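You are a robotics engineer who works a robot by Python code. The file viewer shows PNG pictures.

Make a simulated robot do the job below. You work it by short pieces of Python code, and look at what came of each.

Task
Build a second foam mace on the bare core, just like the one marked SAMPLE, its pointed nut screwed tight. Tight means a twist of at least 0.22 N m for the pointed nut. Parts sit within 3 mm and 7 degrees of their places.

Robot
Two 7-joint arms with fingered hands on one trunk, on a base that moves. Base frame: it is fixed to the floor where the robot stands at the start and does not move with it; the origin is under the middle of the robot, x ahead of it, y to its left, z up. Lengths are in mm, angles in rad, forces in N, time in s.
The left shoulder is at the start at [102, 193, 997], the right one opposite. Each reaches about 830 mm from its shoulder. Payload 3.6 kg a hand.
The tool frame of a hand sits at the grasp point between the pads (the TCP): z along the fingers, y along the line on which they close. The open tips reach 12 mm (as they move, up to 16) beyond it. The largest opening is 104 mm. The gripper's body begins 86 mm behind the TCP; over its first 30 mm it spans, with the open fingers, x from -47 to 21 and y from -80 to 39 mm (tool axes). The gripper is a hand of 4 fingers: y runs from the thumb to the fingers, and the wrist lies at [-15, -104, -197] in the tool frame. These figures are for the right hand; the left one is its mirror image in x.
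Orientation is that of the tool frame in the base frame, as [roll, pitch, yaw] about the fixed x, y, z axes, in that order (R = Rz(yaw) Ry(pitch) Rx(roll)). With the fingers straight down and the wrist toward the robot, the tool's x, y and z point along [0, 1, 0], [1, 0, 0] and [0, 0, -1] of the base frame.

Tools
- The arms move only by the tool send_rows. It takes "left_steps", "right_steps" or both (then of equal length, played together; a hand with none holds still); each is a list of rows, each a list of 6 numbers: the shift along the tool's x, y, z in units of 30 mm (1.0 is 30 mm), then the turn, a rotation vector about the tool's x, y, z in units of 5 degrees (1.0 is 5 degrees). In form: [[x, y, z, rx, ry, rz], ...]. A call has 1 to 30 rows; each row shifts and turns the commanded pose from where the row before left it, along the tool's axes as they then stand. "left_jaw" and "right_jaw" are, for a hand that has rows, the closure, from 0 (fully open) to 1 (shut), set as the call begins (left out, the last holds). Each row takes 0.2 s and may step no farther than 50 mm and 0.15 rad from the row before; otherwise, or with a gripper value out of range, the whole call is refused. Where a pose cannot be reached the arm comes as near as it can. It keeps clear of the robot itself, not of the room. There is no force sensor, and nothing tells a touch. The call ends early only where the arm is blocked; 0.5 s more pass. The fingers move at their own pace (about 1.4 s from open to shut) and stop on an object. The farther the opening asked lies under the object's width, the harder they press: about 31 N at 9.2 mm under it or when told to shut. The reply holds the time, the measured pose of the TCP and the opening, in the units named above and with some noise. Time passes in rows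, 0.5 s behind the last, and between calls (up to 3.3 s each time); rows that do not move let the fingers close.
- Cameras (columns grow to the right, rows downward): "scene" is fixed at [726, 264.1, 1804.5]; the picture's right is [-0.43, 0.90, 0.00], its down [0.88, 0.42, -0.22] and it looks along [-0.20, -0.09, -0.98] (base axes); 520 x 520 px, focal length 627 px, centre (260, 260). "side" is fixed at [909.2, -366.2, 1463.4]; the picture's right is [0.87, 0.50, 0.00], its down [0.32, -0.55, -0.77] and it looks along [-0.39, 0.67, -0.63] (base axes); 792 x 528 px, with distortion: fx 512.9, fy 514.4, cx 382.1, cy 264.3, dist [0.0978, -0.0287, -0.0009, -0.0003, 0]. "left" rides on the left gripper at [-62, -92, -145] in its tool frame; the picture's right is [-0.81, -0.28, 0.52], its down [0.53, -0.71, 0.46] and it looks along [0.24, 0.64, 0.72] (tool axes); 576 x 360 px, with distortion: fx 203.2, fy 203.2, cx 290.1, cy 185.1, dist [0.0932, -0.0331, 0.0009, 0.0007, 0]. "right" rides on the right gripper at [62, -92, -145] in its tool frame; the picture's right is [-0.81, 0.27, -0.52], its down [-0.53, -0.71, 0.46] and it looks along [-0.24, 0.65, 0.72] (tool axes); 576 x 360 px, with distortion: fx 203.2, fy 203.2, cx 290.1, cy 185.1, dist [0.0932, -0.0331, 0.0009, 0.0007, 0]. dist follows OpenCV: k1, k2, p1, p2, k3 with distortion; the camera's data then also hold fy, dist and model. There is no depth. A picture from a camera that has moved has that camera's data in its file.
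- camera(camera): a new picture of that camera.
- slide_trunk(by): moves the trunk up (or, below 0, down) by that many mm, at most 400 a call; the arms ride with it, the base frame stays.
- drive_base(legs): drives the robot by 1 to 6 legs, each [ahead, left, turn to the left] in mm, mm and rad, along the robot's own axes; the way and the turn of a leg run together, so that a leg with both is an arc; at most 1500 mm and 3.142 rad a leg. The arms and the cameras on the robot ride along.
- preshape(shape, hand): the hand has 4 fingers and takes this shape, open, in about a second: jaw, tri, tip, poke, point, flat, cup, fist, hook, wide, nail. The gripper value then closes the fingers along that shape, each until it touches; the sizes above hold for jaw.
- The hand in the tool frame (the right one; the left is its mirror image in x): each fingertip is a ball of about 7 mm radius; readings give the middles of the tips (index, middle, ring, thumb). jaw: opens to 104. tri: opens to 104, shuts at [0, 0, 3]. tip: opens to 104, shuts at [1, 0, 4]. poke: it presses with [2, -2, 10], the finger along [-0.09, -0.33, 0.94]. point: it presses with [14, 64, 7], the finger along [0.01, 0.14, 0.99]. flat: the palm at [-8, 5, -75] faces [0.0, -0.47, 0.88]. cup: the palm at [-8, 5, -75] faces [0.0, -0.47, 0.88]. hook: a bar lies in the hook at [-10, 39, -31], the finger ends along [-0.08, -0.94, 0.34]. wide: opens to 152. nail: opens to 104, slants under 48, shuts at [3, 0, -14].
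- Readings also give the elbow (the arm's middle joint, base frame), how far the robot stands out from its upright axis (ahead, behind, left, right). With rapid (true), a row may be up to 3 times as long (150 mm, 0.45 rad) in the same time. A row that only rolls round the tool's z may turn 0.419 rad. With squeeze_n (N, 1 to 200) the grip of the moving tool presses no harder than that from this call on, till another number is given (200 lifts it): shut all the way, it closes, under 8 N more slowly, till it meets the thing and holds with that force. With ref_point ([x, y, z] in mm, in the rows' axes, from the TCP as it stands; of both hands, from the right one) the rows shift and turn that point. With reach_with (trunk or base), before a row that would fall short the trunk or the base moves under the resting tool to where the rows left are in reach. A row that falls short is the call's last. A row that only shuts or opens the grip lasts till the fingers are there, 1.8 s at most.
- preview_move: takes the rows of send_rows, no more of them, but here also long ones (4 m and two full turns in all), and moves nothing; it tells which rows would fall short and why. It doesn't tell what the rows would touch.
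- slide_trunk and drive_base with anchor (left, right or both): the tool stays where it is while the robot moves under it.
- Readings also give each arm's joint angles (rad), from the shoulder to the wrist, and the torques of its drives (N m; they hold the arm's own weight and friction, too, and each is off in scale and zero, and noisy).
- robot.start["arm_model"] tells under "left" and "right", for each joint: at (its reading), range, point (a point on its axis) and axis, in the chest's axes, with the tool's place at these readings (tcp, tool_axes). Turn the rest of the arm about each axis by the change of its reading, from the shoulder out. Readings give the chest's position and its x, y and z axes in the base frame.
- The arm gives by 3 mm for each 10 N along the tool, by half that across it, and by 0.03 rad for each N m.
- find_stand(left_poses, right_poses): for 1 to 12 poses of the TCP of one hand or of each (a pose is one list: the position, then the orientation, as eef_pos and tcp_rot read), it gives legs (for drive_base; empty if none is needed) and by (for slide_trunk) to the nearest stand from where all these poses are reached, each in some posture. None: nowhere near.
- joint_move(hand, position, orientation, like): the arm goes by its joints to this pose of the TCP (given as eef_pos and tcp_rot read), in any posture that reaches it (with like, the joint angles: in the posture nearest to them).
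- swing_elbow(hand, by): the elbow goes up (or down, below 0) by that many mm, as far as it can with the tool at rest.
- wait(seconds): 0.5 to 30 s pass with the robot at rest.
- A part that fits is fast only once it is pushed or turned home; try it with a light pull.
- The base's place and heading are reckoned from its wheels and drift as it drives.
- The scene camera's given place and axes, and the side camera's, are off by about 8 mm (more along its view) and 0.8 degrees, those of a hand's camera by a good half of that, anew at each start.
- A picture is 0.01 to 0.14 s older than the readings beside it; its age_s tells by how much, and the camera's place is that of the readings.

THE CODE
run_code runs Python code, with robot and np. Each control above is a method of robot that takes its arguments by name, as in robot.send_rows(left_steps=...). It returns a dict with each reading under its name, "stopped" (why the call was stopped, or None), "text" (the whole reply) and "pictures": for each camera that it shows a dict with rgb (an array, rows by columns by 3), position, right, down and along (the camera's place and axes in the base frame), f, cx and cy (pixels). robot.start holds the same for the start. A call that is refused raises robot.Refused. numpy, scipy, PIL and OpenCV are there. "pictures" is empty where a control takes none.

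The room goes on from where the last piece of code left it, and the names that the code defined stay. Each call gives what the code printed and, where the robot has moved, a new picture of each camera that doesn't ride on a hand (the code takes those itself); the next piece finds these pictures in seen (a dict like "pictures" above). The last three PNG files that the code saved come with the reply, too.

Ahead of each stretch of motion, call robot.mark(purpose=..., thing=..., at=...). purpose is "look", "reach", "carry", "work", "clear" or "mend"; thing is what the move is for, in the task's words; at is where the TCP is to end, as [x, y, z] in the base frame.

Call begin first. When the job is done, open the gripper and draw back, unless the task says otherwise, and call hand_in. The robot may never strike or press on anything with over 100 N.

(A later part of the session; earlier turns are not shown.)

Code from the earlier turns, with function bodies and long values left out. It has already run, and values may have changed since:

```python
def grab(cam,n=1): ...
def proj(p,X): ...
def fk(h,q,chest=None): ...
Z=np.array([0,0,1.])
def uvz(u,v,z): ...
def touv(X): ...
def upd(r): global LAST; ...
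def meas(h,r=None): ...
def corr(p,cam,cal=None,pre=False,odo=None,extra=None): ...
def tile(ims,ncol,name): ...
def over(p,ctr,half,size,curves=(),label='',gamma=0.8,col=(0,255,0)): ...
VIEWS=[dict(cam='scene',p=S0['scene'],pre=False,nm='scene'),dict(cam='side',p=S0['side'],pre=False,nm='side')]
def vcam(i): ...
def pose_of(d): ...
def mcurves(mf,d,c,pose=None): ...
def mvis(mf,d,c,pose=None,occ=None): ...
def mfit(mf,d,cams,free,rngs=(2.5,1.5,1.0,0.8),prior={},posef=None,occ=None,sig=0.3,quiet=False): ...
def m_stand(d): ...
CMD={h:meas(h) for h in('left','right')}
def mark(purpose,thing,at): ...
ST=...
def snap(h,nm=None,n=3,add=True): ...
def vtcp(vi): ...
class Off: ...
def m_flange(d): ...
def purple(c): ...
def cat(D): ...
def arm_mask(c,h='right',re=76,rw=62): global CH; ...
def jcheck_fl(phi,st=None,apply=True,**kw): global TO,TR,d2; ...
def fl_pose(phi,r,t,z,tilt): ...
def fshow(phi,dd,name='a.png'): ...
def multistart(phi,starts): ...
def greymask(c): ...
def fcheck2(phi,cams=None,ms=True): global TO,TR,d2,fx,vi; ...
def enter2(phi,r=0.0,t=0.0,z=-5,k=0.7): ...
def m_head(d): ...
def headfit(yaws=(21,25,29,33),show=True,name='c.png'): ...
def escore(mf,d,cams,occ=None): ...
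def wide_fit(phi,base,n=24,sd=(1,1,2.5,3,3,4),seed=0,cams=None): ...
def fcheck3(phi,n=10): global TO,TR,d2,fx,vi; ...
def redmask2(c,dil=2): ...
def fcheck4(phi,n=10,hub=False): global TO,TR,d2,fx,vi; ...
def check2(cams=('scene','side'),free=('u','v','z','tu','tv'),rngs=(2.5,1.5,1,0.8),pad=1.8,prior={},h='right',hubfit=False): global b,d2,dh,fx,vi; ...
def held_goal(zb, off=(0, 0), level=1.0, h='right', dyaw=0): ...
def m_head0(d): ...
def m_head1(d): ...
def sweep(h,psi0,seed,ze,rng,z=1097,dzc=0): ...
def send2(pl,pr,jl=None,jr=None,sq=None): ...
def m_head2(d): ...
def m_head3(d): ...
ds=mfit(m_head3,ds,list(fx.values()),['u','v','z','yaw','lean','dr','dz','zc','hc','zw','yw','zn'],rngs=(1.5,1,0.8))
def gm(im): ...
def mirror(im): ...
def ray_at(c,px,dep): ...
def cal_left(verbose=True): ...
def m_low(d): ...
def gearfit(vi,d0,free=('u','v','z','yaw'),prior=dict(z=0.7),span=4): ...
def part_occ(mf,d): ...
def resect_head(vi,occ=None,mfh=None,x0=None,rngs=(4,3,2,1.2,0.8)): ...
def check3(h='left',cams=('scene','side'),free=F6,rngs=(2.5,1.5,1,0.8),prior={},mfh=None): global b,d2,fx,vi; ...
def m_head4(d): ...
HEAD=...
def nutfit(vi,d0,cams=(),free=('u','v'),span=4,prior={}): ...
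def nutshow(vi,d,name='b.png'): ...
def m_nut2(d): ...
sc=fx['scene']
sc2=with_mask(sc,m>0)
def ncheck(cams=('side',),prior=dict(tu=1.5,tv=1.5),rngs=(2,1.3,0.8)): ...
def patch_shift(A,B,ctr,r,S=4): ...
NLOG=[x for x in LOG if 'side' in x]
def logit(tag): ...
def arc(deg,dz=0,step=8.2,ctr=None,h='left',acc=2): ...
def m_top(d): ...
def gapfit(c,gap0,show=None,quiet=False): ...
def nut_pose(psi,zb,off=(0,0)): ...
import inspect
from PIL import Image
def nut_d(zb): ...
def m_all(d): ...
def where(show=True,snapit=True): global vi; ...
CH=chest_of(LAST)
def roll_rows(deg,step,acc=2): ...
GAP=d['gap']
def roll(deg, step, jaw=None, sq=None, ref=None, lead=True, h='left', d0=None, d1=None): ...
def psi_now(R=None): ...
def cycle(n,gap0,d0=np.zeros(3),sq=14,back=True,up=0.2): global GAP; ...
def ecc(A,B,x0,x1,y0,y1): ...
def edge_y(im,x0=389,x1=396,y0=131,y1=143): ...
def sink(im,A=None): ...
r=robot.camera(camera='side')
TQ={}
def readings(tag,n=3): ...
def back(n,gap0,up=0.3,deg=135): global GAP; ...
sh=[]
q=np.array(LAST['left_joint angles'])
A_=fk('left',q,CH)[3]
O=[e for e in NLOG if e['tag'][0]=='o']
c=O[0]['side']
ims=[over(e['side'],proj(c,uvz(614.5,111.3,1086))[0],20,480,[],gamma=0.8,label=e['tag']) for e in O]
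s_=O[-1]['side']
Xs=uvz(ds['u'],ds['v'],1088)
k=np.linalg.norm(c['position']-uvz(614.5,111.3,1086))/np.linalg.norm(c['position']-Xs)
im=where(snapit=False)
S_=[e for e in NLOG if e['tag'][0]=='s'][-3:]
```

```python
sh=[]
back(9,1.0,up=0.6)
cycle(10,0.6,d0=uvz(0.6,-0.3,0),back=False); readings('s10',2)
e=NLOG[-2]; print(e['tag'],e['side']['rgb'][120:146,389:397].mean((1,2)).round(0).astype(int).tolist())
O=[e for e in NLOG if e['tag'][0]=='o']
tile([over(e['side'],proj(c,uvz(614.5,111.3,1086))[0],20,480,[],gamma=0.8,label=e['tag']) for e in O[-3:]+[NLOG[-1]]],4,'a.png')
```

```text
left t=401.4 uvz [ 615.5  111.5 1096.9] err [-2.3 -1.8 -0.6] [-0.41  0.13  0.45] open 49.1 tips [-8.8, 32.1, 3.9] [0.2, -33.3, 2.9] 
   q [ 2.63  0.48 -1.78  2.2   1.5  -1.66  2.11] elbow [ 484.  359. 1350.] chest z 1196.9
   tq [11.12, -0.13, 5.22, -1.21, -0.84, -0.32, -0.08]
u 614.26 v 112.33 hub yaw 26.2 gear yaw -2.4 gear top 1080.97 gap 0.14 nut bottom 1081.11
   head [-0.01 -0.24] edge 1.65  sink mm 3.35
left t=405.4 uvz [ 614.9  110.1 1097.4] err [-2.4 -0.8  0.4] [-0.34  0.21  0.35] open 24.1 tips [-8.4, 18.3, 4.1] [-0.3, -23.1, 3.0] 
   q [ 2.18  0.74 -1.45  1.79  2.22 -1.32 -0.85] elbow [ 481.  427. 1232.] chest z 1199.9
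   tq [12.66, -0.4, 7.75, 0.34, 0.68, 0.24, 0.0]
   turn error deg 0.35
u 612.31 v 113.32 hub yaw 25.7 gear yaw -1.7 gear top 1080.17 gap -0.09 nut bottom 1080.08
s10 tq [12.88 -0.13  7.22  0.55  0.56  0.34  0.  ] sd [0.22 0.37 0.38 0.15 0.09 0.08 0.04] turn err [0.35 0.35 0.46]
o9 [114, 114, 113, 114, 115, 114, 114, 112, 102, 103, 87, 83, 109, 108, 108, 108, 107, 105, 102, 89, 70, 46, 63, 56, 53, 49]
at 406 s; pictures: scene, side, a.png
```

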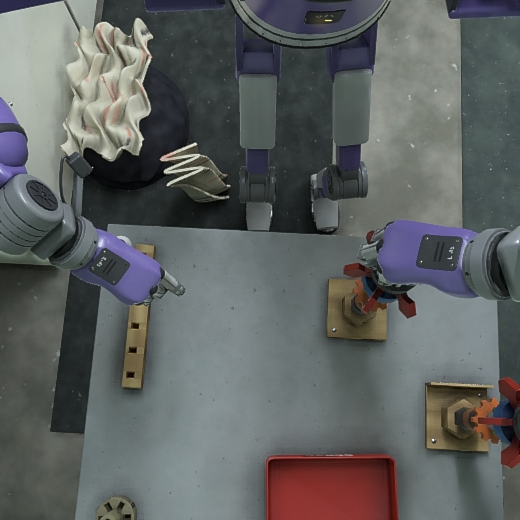

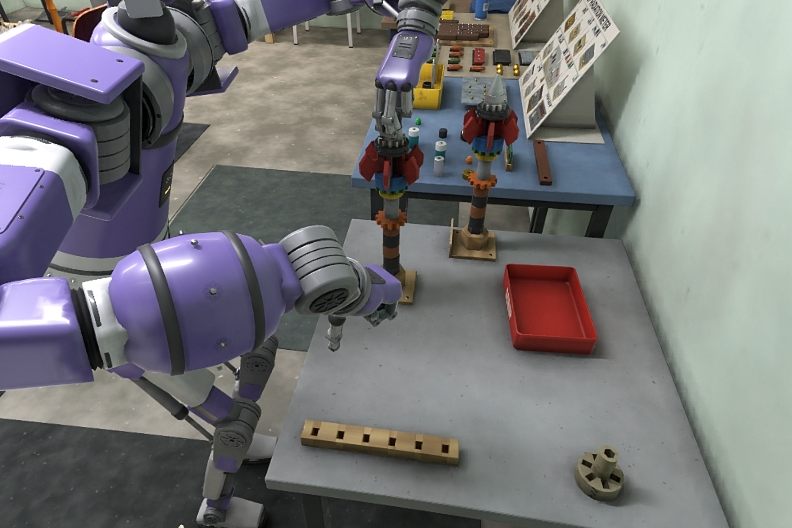

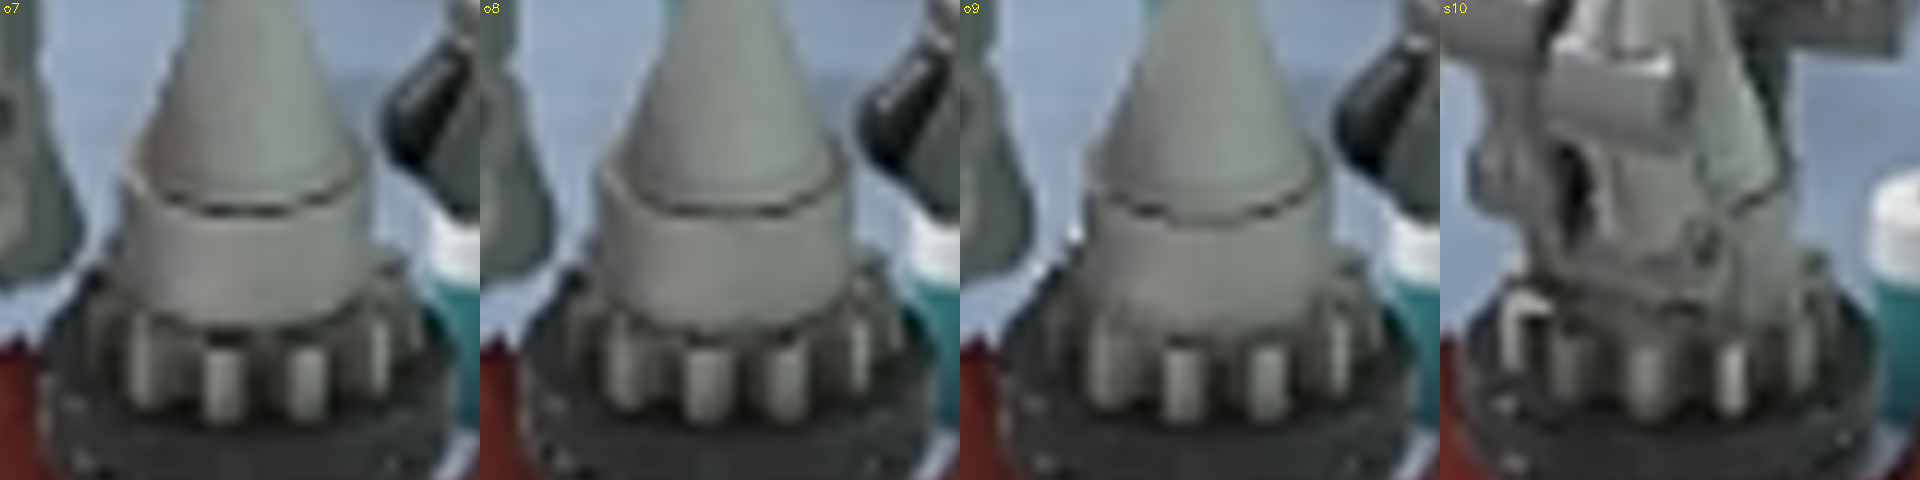

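```python
sh=[]
back(10,0.2,up=0.6)
e=NLOG[-1]; print(e['tag'],e['side']['rgb'][120:146,389:397].mean((1,2)).round(0).astype(int).tolist())
HEAD.update(yaw=26.0); GAP=0.5
im=where()
tile([im]+sh+[over(e['side'],proj(c,uvz(614.5,111.3,1086))[0],30,640,[],gamma=0.8,label=e['tag'])],3,'a.png')
```

```text
left t=410.2 uvz [ 617.6  112.5 1096.4] err [-0.8 -0.5 -1.2] [-0.25  0.09  0.62] open 49.5 tips [-9.8, 32.6, 4.8] [-0.8, -33.4, 3.0] 
   q [ 2.64  0.47 -1.8   2.2   1.5  -1.65  2.11] elbow [ 480.  352. 1353.] chest z 1200.3
   tq [10.51, 0.81, 5.08, -1.4, -0.7, -0.44, -0.05]
u 614.14 v 112.27 hub yaw 26.0 gear yaw -3.3 gear top 1080.84 gap -0.12 nut bottom 1080.72
   head [-0.03 -0.26] edge 1.67  sink mm 3.41
o10 [114, 115, 114, 113, 113, 113, 114, 114, 106, 102, 101, 64, 112, 110, 110, 109, 108, 105, 102, 90, 74, 46, 59, 54, 50, 45]
resect [ 0.02  1.23 -0.52 -0.03  0.24 -0.79] score 280 of 431
true tcp [ 615.91  112.23 1097.28] cmd [ 618.4   113.05 1097.6 ] meas [ 617.57  112.53 1096.4 ] dR true-cmd [-0.17 -0.08  0.52]
nut bottom centre in tool [-0.23 -1.42 16.53]
at 410 s; pictures: scene, side, a.png
```

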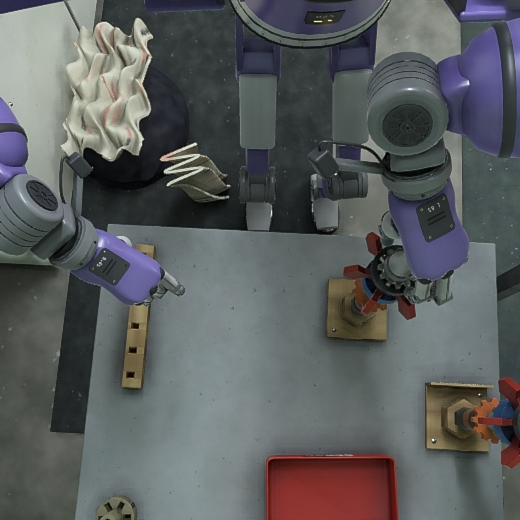

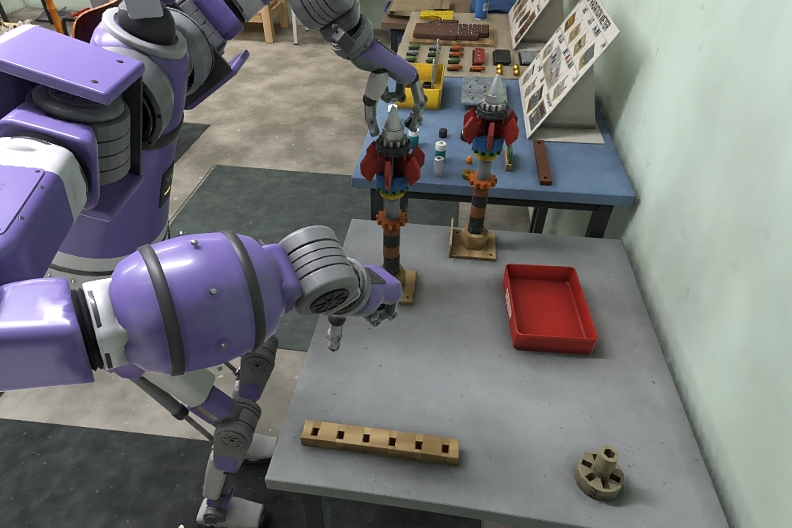

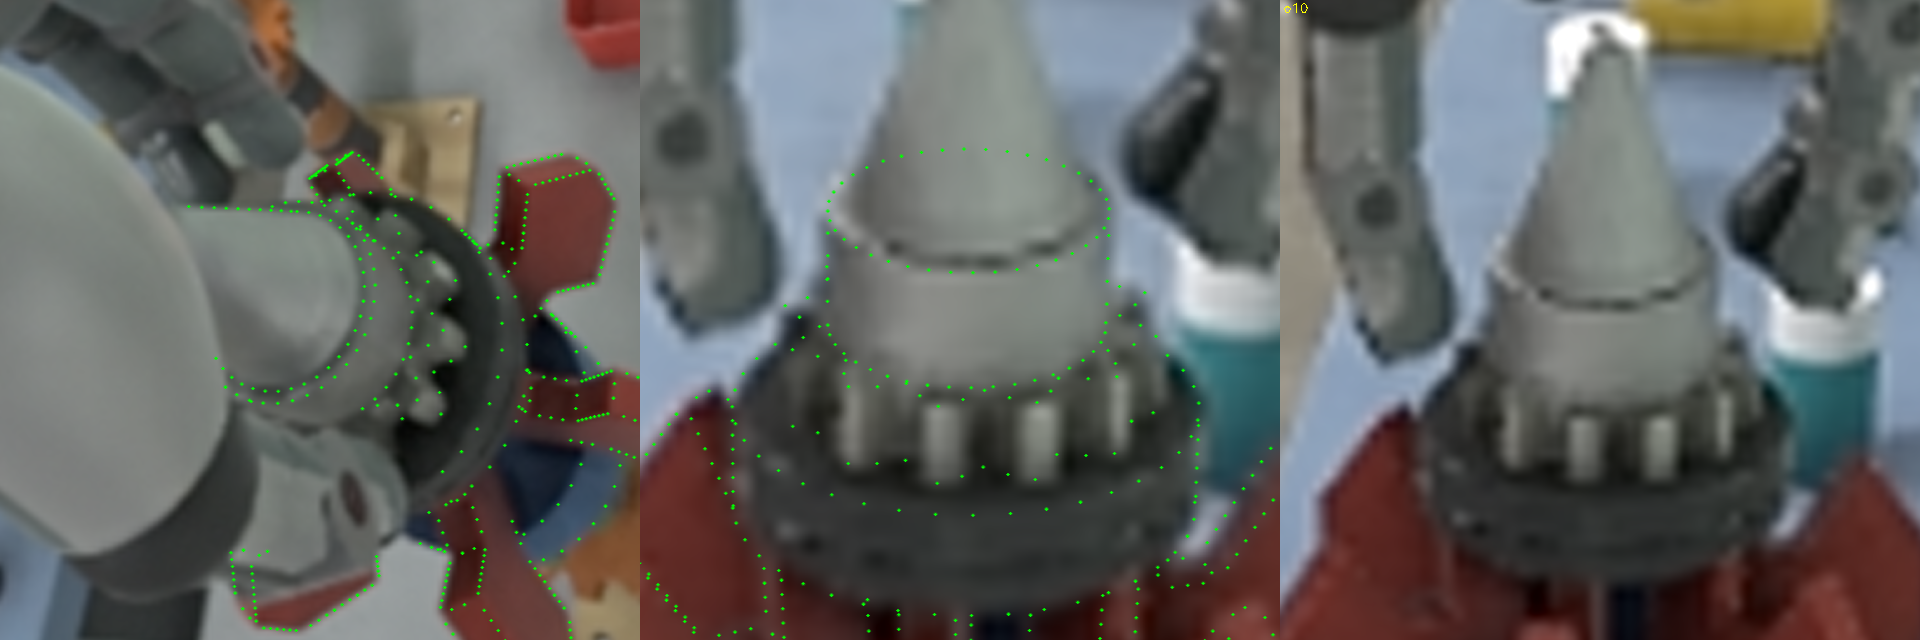

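```python
mark('work','pointed nut',CMD['left'][0])
done=0
for k in range(3):
    roll(-45,10,jaw=1.0 if k==0 else None,sq=14 if k==0 else None,lead=(k==0),d0=(-0.5*Z if k==0 else None),d1=uvz(0.3,0.1,-0.15)); done+=45
    readings('s11_%d'%k,1)
    if TQ['s11_%d'%k][0][:,6].mean()<-0.13: break
logit('s11'); d=gapfit(NLOG[-1]['side'],0.0); print(done)
```

```text
left t=412.7 uvz [ 617.6  111.8 1097.5] err [-1.6 -0.1  0.6] [-0.39  0.32  0.53] open 22.7 tips [-10.2, 18.2, 4.6] [0.0, -23.8, 2.7] 
   q [ 2.57  0.77 -1.75  2.3   1.38 -1.23  1.28] elbow [ 447.  433. 1314.] chest z 1200.2
   tq [9.52, -0.99, 5.58, -0.44, -0.62, 0.24, 0.03]
s11_0 tq [ 9.62 -0.74  5.56 -0.5  -0.64  0.22  0.02] sd [0.1  0.25 0.02 0.06 0.02 0.02 0.01] turn err [0.53 0.59]
left t=414.9 uvz [ 617.2  111.4 1097.8] err [-1.7  0.7  1. ] [-0.66  0.15  0.5 ] open 21.6 tips [-8.6, 17.3, 5.2] [0.8, -21.9, 2.3] 
   q [ 2.4   0.89 -1.64  2.12  1.81 -0.99  0.13] elbow [ 432.  461. 1266.] chest z 1198.2
   tq [11.08, -1.1, 7.11, -0.16, -0.14, 0.85, 0.02]
s11_1 tq [11.14 -1.16  6.93 -0.21 -0.12  0.79  0.  ] sd [0.06 0.06 0.19 0.05 0.02 0.06 0.02] turn err [0.5  0.67]
left t=417.1 uvz [ 616.3  109.2 1098.7] err [-1.6 -1.1  2.1] [-0.48  0.13  0.23] open 20.8 tips [-8.6, 17.3, 5.2] [0.8, -21.9, 2.3] 
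   q [ 2.22  0.74 -1.48  1.78  2.24 -1.31 -0.87] elbow [ 480.  428. 1238.] chest z 1198.8
   tq [12.53, -0.99, 7.11, 0.67, 0.6, 0.17, -0.07]
s11_2 tq [12.8  -0.36  6.96  0.82  0.53  0.22 -0.03] sd [0.28 0.62 0.15 0.15 0.06 0.05 0.04] turn err [0.24 0.35]
u 613.22 v 113.33 hub yaw 28.0 gear yaw -4.7 gear top 1080.07 gap 0.18 nut bottom 1080.25
135
at 418 s; pictures: scene, side
```

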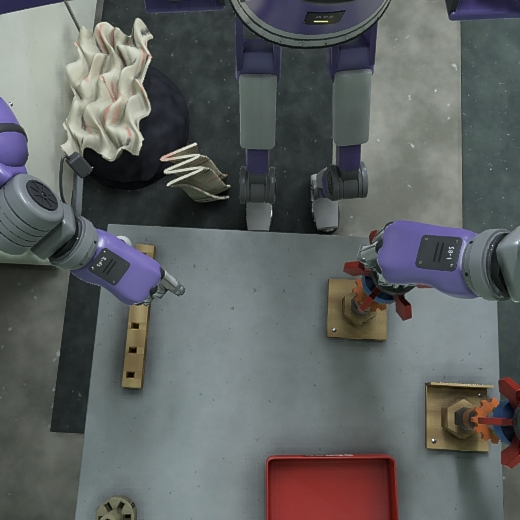

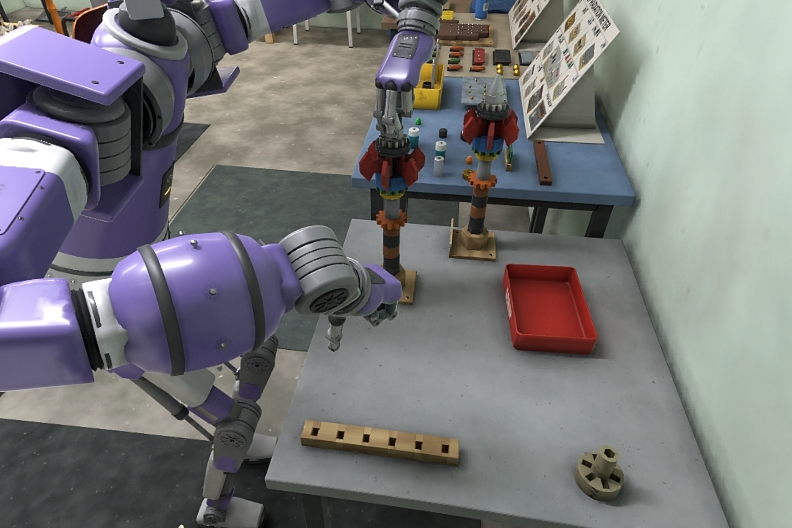

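```python
p=snap('left',n=6); vi=len(VIEWS)-1; HEAD.update(yaw=28.0); im=where(snapit=False)
cv=vcam(vi); X=uvz(614.5,111.3,1088)
S_=[e for e in NLOG if e['tag'][0]=='s']
tile([im,over(cv,proj(cv,X)[0],55,640,[],gamma=0.8),over(S_[-1]['side'],proj(c,X)[0],30,640,[],gamma=0.8,label='s11'),over(S_[-2]['side'],proj(c,X)[0],30,640,[],gamma=0.8,label='s10'),over(S_[-4]['side'],proj(c,X)[0],30,640,[],gamma=0.8,label='s8'),over(S_[1]['side'],proj(c,X)[0],30,640,[],gamma=0.8,label='s2')],3,'a.png')
```

```text
resect [ 2.66 -1.99  0.62 -0.05  1.03 -0.14] score 114 of 269
true tcp [ 615.3   107.7  1096.98] cmd [ 617.86  110.27 1096.65] meas [ 616.42  109.22 1098.6 ] dR true-cmd [-0.63 -0.13  0.29]
nut bottom centre in tool [-1.39 -3.49 16.18]
at 418 s; pictures: a.png
```

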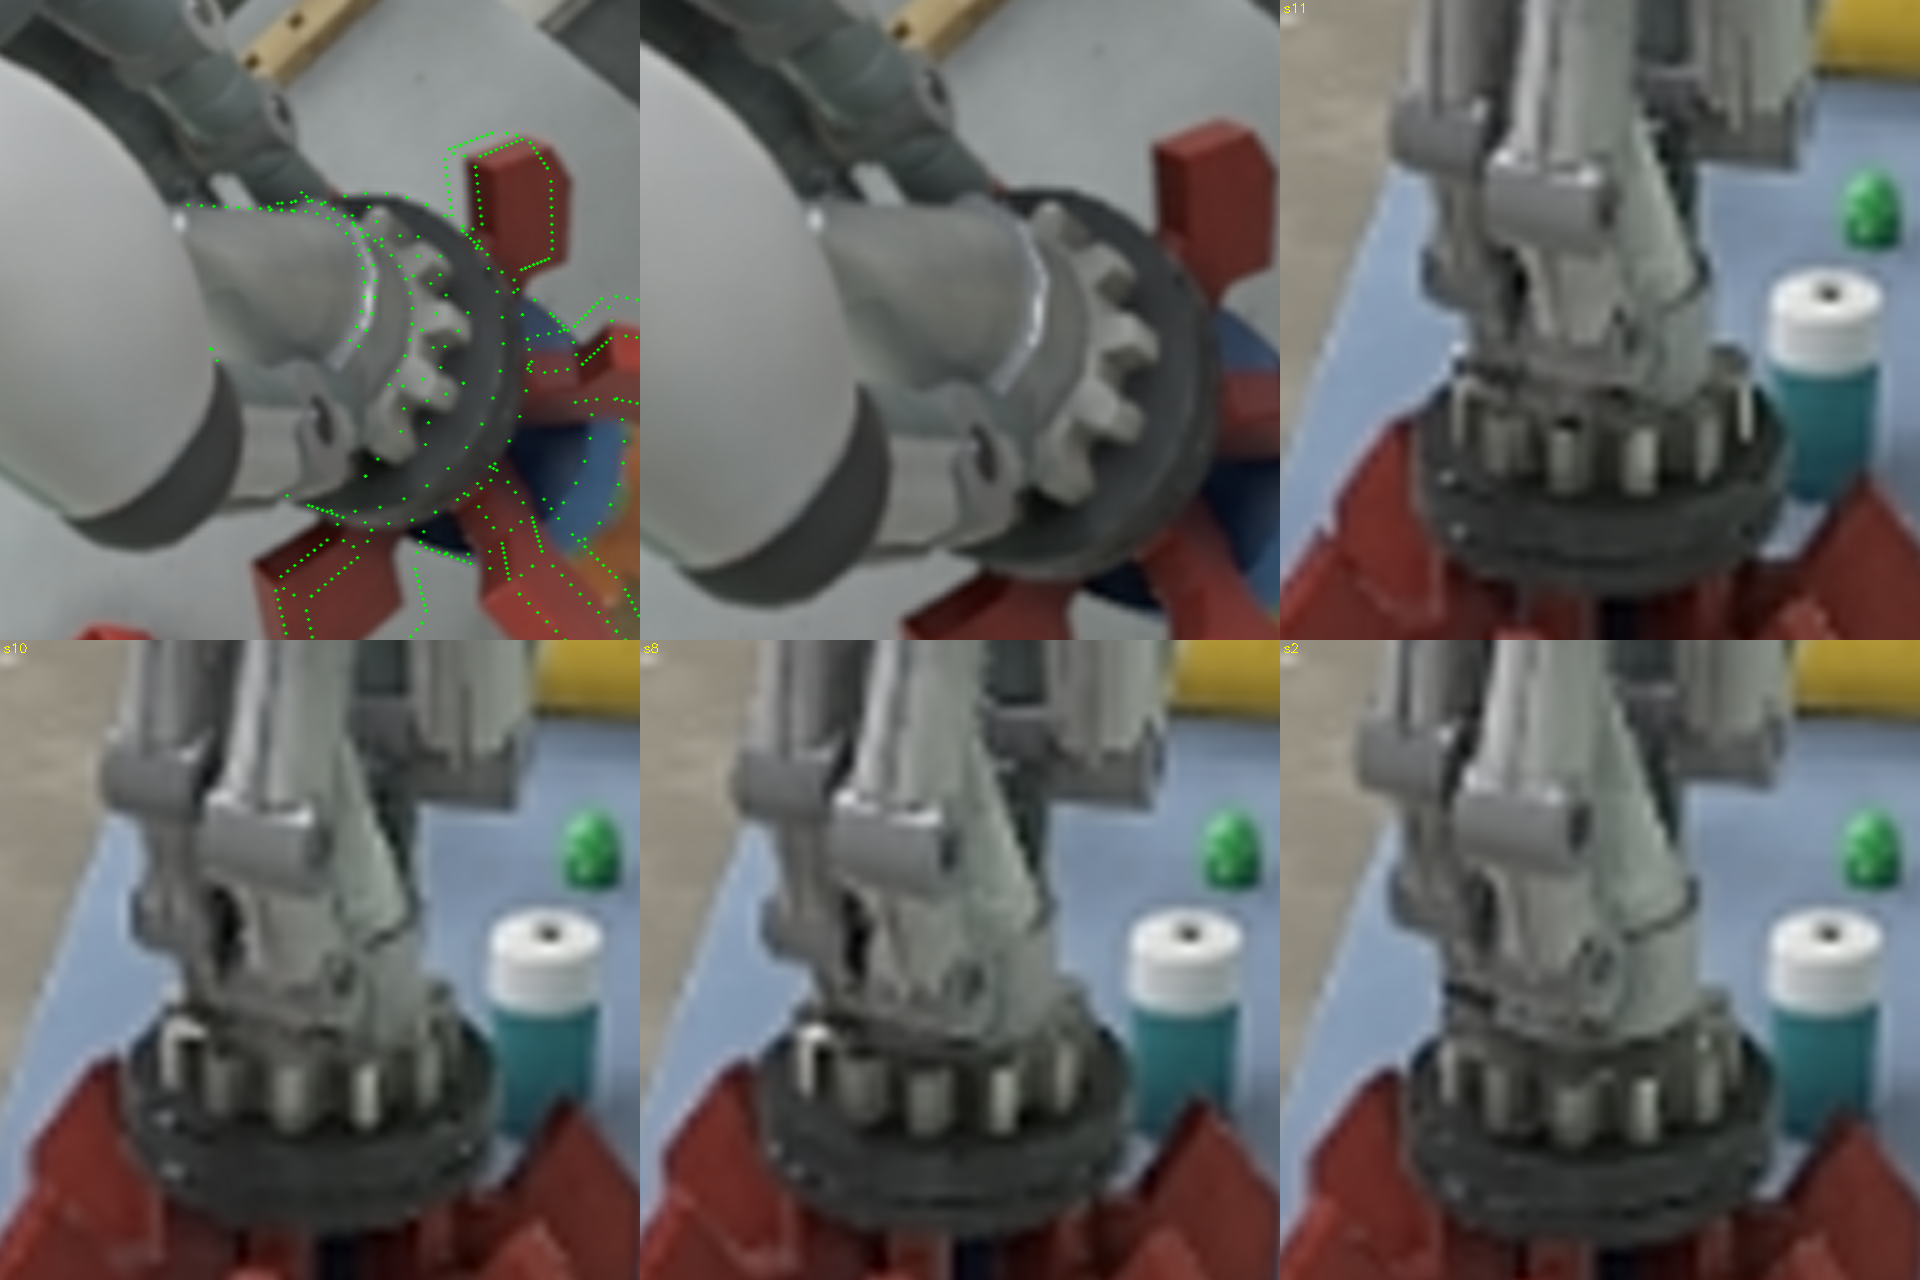

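```python
cs=[corr(grab('scene',8),'scene'),corr(grab('side',8),'side')]
cs=[dict(c_,mask=purple(c_)) for c_ in cs]
def yawscan(mf,d,cams,key,vals,free=('u','v')):
    out=[]
    for y in vals:
        e=mfit(mf,dict(d,**{key:y}),cams,list(free),rngs=(2,1.2),quiet=True) if free else dict(d,**{key:y})
        out.append((float(escore(mf,e,cams).sum()),y,e))
    print([(y,round(s)) for s,y,e in out]); return max(out,key=lambda x:x[0])[2]
d=yawscan(m_head2,dict(HEAD),cs,'yaw',range(10,34,2)); d=mfit(m_head2,d,cs,['u','v','yaw'],rngs=(1.3,0.8),quiet=True); print({k:round(d[k],2) for k in('u','v','yaw')})
ims=[]
for c_ in cs:
    x=mvis(m_head2,d,c_); X=uvz(614.5,111.3,1040); ims.append(over(c_,proj(c_,X)[0],85*c_['f']/np.linalg.norm(c_['position']-X),640,[x[2][x[4]]],gamma=0.75))
X=uvz(614.5,111.3,790); c_=cs[0]; x=mvis(m_stand,ST,c_); ims.append(over(c_,proj(c_,X)[0],85*c_['f']/np.linalg.norm(c_['position']-X),640,[x[2][x[4]]],gamma=0.75))
X=uvz(614.5,111.3,860)
for e in (S_[1],S_[-2],S_[-1]): ims.append(over(e['side'],proj(c,X)[0],60,640,[],gamma=0.7,label=e['tag']))
tile(ims,3,'a.png')
```

```text
[(10, 273), (12, 288), (14, 308), (16, 296), (18, 347), (20, 470), (22, 464), (24, 293), (26, 283), (28, 288), (30, 284), (32, 264)]
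{'u': 613.94, 'v': 111.01, 'yaw': 21.04}
at 418 s; pictures: a.png
```

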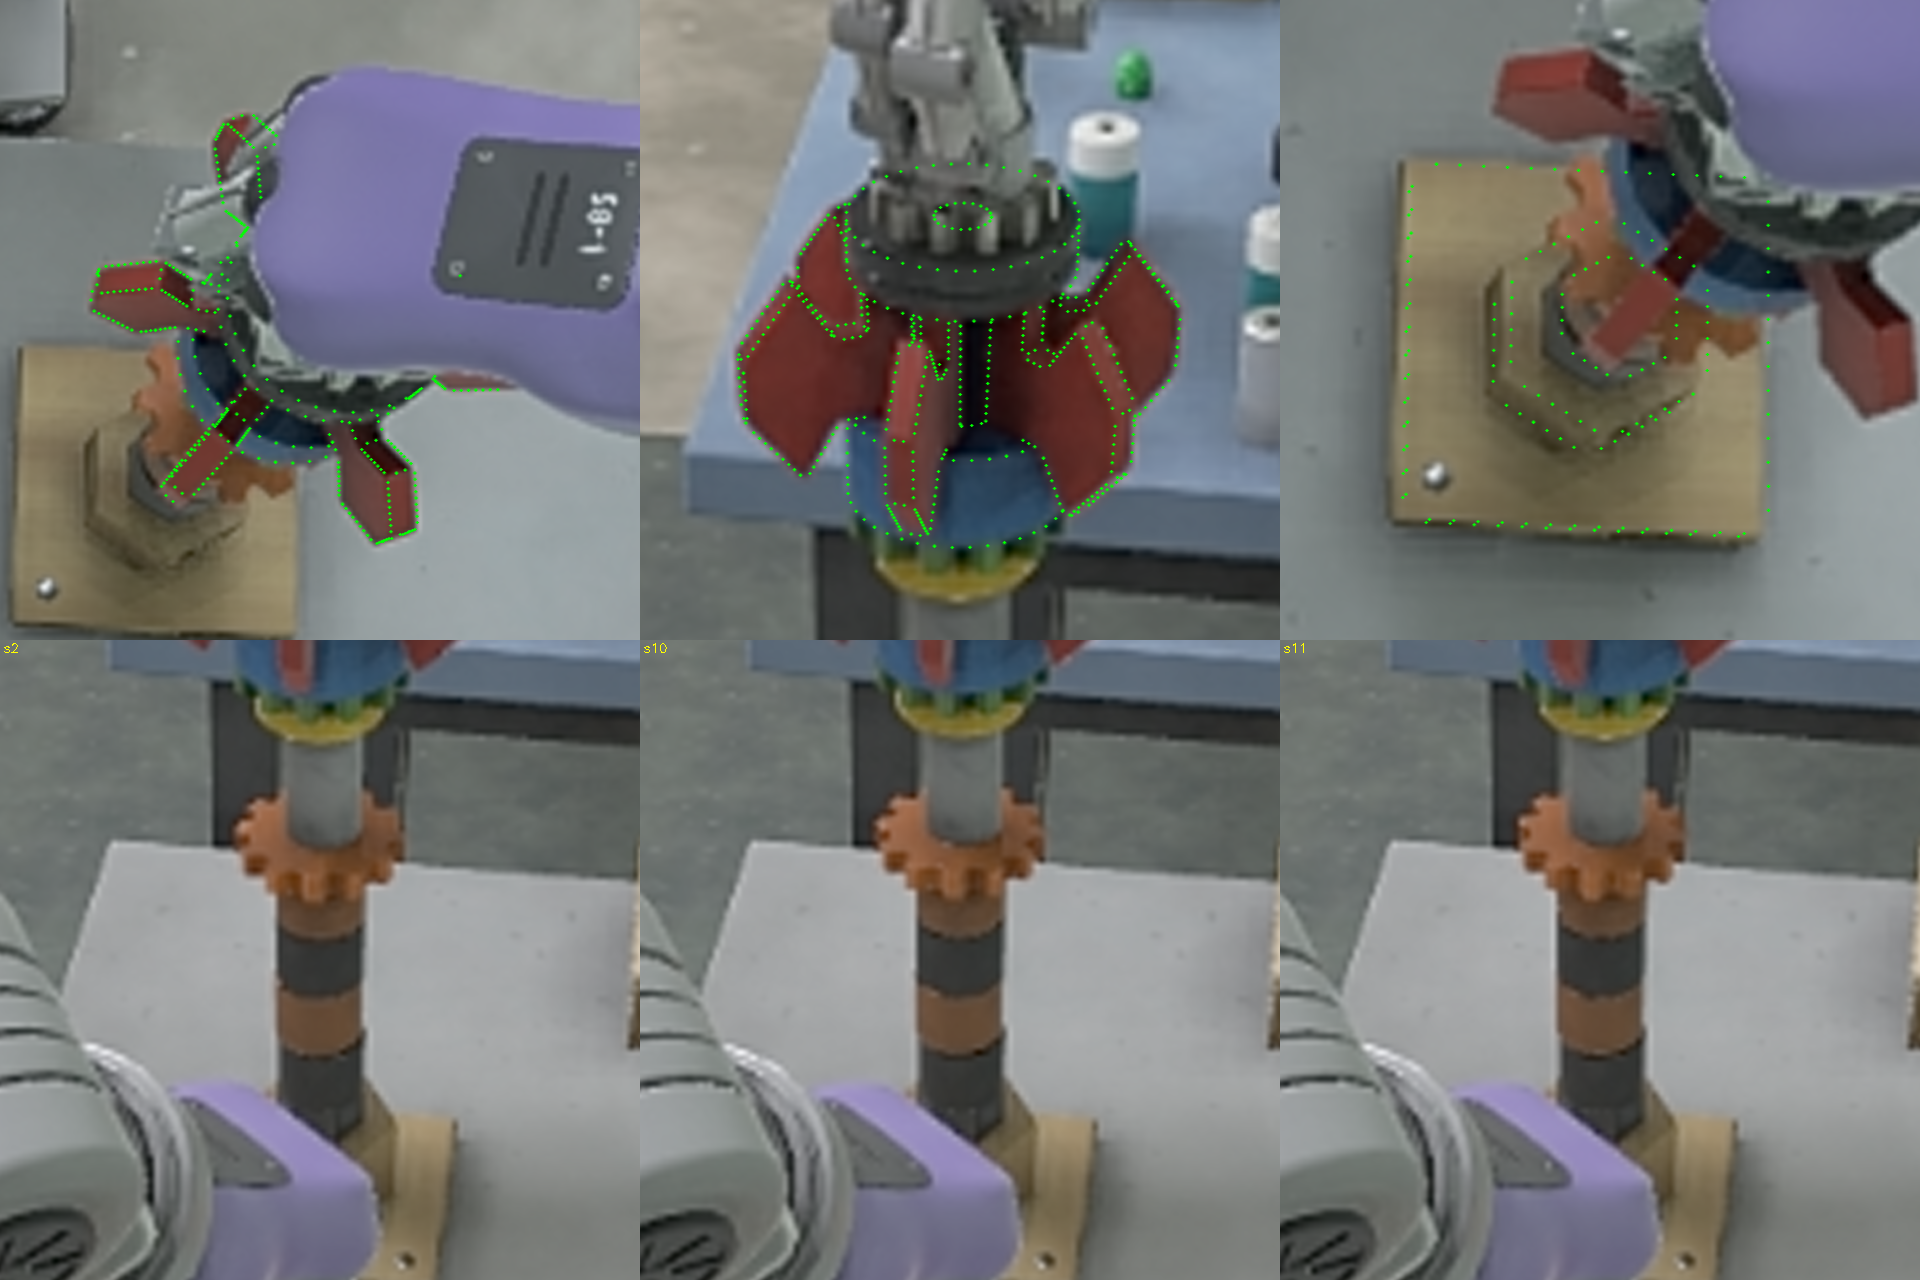

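```python
e=[x for x in NLOG if x['tag']=='o10'][0]; t,R=vtcp(e['vi']+1) if False else e['tcp']
t=t-uvz(1.2,0.5,0)
tips=np.array([[-9.0,32.3,4.3],[8.6,33.4,4.3],[0,-33.2,3.0]]); cur=[]
for tp in tips:
    Xc=t+R@tp; a=np.linspace(0,2*np.pi,24); cur.append(proj(c,Xc+7*(np.outer(np.cos(a),c['right'])+np.outer(np.sin(a),c['down']))))
    cur.append(proj(c,np.array([Xc-Z*k for k in (0,7,10,13)])))
ims=[over(e['side'],proj(c,uvz(614.5,111.3,1090))[0],32,640,cur,gamma=0.75)]
print(touv(t))
X=uvz(614.5,111.3,795)
for e in (S_[-2],S_[-1]): ims.append(over(e['side'],proj(c,X)[0],16,640,[],gamma=0.55,label=e['tag']))
old=[k for k,v in globals().items() if isinstance(v,dict) and 'rgb' in v and np.shape(v['rgb'])[:2]==(520,520)]; print(old)
print([(i,v['cam'],v['nm']) for i,v in enumerate(VIEWS) if v['cam']=='scene'])
pr=snap('right',n=4)
ims.append(over(cs[0],proj(cs[0],X)[0],22,640,[],gamma=0.6,label='now'))
tile(ims,3,'a.png'); Image.fromarray(np.clip(pr['rgb'],0,255).astype(np.uint8)).resize((1152,720),Image.LANCZOS).save('b.png')
```

```text
[ 616.374  112.031 1096.4  ]
['sc', 'sc0', 'sc2', 'c_']
[(0, 'scene', 'scene')]
at 418 s; pictures: a.png, b.png
```

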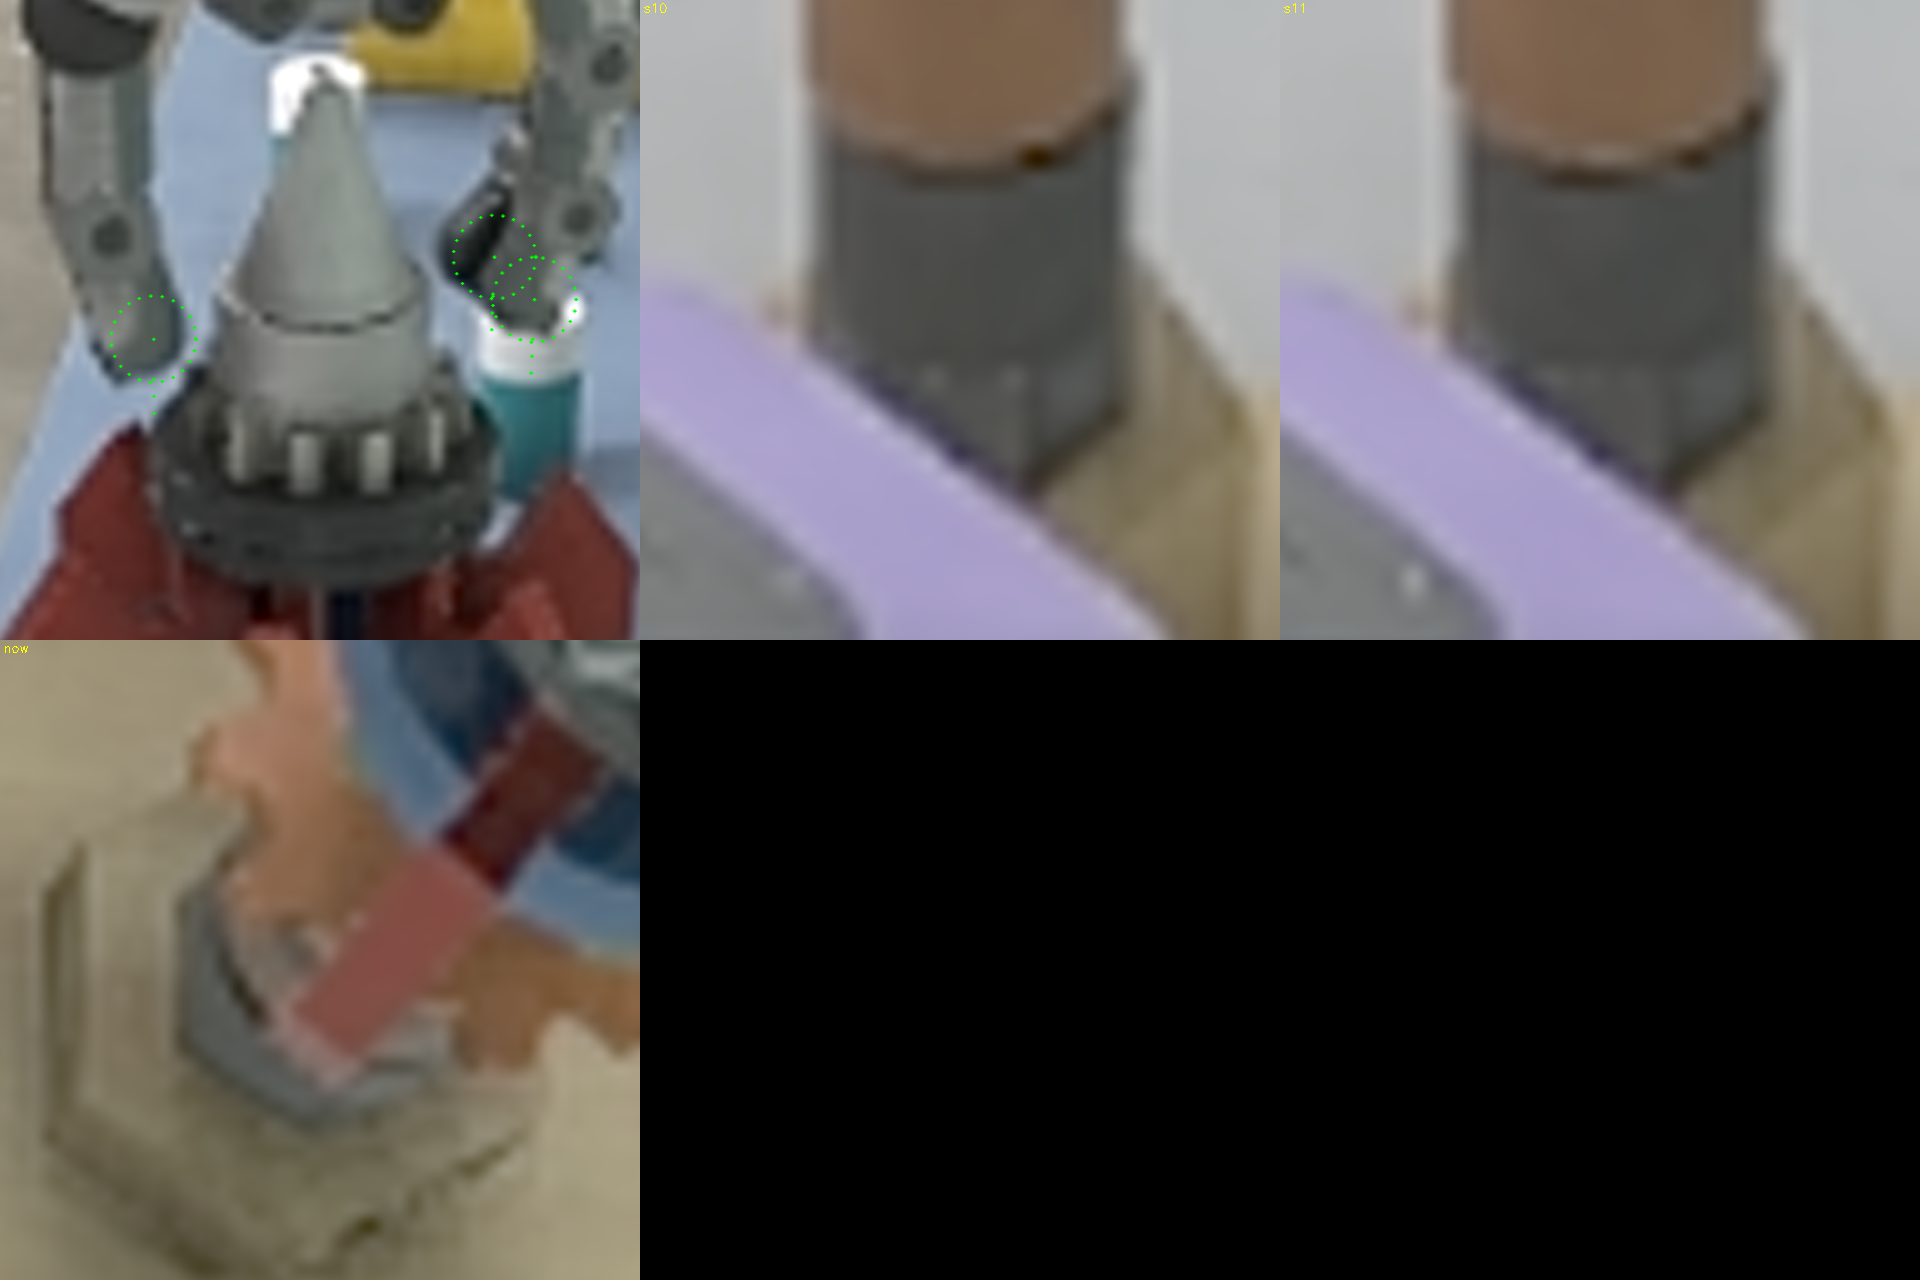

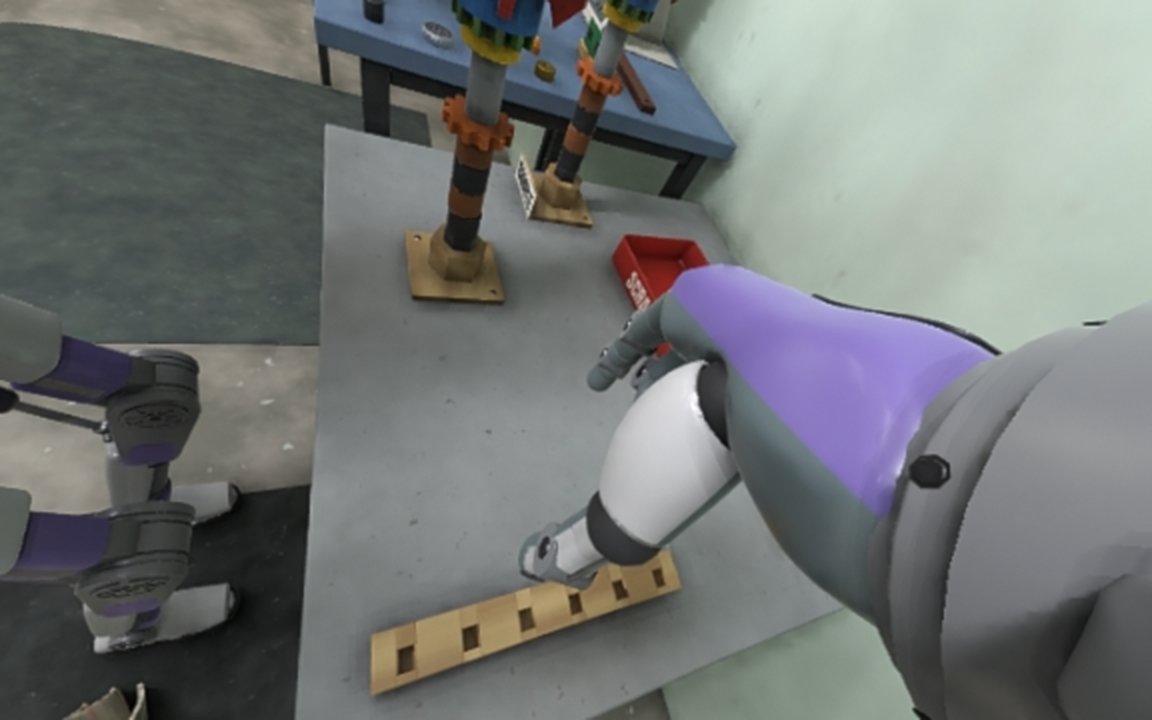

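```python
def prof(im,y0,y1,x0,x1): return np.asarray(im,float)[y0:y1+1,x0:x1+1].mean((0,2))
X=uvz(614.5,111.3,795); print(proj(c,X))
x0,y0=np.round(proj(c,X)[0]).astype(int)
for e in NLOG:
    if e['tag'][0] in 'o1' or e['tag'] in('s10','s11'):
        print(e['tag'],np.asarray(e['side']['rgb'])[y0+4:y0+7,x0-1:x0+9].mean(0)[:,2].round(1).tolist())
```

```text
[[390.782 266.632]]
1085.6 [50.20000076293945, 32.79999923706055, 31.600000381469727, 32.400001525878906, 23.100000381469727, 22.700000762939453, 21.200000762939453, 21.700000762939453, 21.5, 30.799999237060547]
o2 [36.79999923706055, 31.799999237060547, 31.399999618530273, 32.400001525878906, 21.100000381469727, 21.200000762939453, 20.0, 20.399999618530273, 20.600000381469727, 30.600000381469727]
o3 [37.20000076293945, 31.700000762939453, 31.0, 31.799999237060547, 20.100000381469727, 21.0, 19.299999237060547, 19.600000381469727, 20.399999618530273, 30.899999618530273]
o4 [36.29999923706055, 30.600000381469727, 30.700000762939453, 31.100000381469727, 19.799999237060547, 20.799999237060547, 20.100000381469727, 20.0, 20.799999237060547, 31.799999237060547]
o5 [36.70000076293945, 31.5, 31.5, 32.599998474121094, 19.799999237060547, 21.200000762939453, 20.399999618530273, 20.299999237060547, 20.200000762939453, 30.5]
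o6 [36.29999923706055, 31.399999618530273, 31.299999237060547, 32.20000076293945, 21.0, 22.0, 19.899999618530273, 20.299999237060547, 20.299999237060547, 30.799999237060547]
o7 [36.900001525878906, 32.099998474121094, 31.799999237060547, 32.70000076293945, 21.399999618530273, 20.799999237060547, 20.200000762939453, 20.100000381469727, 20.799999237060547, 31.100000381469727]
o8 [42.0, 31.5, 31.5, 32.29999923706055, 22.799999237060547, 22.200000762939453, 20.0, 20.200000762939453, 20.799999237060547, 31.399999618530273]
o9 [42.5, 31.700000762939453, 31.700000762939453, 32.29999923706055, 22.5, 22.399999618530273, 20.299999237060547, 20.5, 20.799999237060547, 31.200000762939453]
s10 [37.20000076293945, 32.20000076293945, 31.799999237060547, 32.79999923706055, 20.700000762939453, 20.200000762939453, 19.700000762939453, 21.399999618530273, 22.600000381469727, 32.5]
o10 [37.099998474121094, 31.799999237060547, 31.5, 32.29999923706055, 21.399999618530273, 21.600000381469727, 20.399999618530273, 20.399999618530273, 20.899999618530273, 30.5]
s11 [37.400001525878906, 32.400001525878906, 32.20000076293945, 31.899999618530273, 21.700000762939453, 20.5, 20.399999618530273, 21.200000762939453, 22.5, 31.200000762939453]
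at 418 s; pictures: none, as the robot has not moved
```

```python
def front_shift(z,R,hw,hh,ref,im):
    dirc=(c['position']-uvz(614.5,111.3,z)); dirc[2]=0; dirc/=np.linalg.norm(dirc); X=uvz(614.5,111.3,z)+dirc*R
    x,y=np.round(proj(c,X)[0]).astype(int); s=ecc(ref,im,x-hw,x+hw,y-hh,y+hh); k=np.linalg.norm(proj(c,X+np.cross(Z,dirc))-proj(c,X))
    return s[0]/k,s[1]/k
ref=[e for e in NLOG if e['tag']=='o10'][0]['side']['rgb']
for e in NLOG:
    if e['tag'][0] in 'o1' or e['tag'] in('s10','s11'):
        im=e['side']['rgb']; o=front_shift(912,28,6,2,ref,im); g=front_shift(985,28,6,2,ref,im); w=front_shift(1074,22,7,2,ref,im); gr=front_shift(945,0,10,4,ref,im); cp=front_shift(1066,0,21,2,ref,im); f=front_shift(1024,57,7,4,ref,im)
        print('%7s orange %.2f green %.2f white %.2f | grey %.2f cap %.2f flange %.2f'%(e['tag'],o[0],g[0],w[0],gr[0],cp[0],f[0]), ' dz %.2f %.2f %.2f %.2f'%(o[1],g[1],w[1],cp[1]))
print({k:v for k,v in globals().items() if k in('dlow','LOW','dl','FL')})
```

```text
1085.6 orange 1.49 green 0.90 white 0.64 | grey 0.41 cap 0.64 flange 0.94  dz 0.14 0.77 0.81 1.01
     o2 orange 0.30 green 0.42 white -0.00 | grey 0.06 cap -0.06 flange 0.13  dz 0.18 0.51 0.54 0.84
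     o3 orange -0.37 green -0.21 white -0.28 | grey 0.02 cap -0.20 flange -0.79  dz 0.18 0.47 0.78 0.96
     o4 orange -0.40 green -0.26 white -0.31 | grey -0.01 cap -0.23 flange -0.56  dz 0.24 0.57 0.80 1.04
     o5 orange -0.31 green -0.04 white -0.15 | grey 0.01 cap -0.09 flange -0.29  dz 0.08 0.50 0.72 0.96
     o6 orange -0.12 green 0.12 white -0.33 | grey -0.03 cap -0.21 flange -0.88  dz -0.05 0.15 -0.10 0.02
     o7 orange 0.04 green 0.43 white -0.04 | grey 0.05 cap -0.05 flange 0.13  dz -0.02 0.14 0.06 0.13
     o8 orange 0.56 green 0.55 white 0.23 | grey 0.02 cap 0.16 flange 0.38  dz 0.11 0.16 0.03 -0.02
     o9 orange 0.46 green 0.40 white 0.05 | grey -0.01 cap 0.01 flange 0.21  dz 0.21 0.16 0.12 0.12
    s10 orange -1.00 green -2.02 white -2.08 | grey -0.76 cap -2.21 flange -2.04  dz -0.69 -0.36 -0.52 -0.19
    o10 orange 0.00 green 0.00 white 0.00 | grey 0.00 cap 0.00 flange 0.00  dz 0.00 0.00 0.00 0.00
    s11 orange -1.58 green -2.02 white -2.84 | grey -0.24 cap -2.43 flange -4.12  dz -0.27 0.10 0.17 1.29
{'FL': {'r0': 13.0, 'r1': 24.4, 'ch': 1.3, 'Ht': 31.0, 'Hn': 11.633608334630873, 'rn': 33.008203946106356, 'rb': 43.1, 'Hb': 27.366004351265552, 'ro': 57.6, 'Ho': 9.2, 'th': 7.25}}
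at 418 s; pictures: none, as the robot has not moved
```

```python
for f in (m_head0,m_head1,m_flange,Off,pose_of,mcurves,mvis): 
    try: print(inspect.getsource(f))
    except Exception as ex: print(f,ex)
c0=VIEWS[0]; print(c0['pre'])
for nm in ('sc','sc0','sc2'): print(nm,globals()[nm]['r'].get('text','')[:80] if 'r' in globals()[nm] else '')
X=uvz(614.5,111.3,795); sc_=cs[0]
ims=[over(dict(sc_,rgb=im),proj(sc_,X)[0],22,480,[],gamma=0.6,label=nm) for nm,im in (('V0',VIEWS[0]['p']['rgb']),('sc',sc['rgb']),('sc2',sc2['rgb']),('now',sc_['rgb']))]
tile(ims,4,'a.png')
```

```text
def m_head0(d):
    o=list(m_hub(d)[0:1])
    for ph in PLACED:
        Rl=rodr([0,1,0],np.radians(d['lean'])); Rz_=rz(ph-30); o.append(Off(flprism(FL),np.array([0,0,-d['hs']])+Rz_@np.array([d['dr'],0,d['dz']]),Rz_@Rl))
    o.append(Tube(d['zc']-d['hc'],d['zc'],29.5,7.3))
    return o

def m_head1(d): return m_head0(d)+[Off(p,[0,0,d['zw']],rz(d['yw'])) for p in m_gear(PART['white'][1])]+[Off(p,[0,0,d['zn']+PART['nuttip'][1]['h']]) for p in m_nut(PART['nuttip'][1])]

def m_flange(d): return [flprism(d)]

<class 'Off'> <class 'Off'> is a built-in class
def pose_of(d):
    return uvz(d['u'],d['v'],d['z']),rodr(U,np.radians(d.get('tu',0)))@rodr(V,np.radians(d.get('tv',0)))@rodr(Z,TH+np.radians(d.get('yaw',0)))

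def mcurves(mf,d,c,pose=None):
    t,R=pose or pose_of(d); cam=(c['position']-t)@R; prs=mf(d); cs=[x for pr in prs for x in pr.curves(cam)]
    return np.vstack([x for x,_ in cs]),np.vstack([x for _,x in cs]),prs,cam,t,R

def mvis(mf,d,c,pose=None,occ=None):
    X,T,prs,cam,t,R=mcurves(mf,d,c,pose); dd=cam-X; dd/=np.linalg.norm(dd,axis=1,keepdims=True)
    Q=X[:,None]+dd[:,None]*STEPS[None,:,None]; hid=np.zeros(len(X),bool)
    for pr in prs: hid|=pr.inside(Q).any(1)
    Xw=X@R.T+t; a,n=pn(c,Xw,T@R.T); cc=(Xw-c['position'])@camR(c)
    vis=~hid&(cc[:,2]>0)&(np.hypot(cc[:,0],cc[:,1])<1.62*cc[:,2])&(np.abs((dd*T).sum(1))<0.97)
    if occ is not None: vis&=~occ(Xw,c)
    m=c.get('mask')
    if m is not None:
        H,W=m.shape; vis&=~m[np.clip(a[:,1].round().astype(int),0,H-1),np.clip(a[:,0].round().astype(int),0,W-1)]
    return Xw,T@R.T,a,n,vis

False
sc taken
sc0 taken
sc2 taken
at 418 s; pictures: a.png
```

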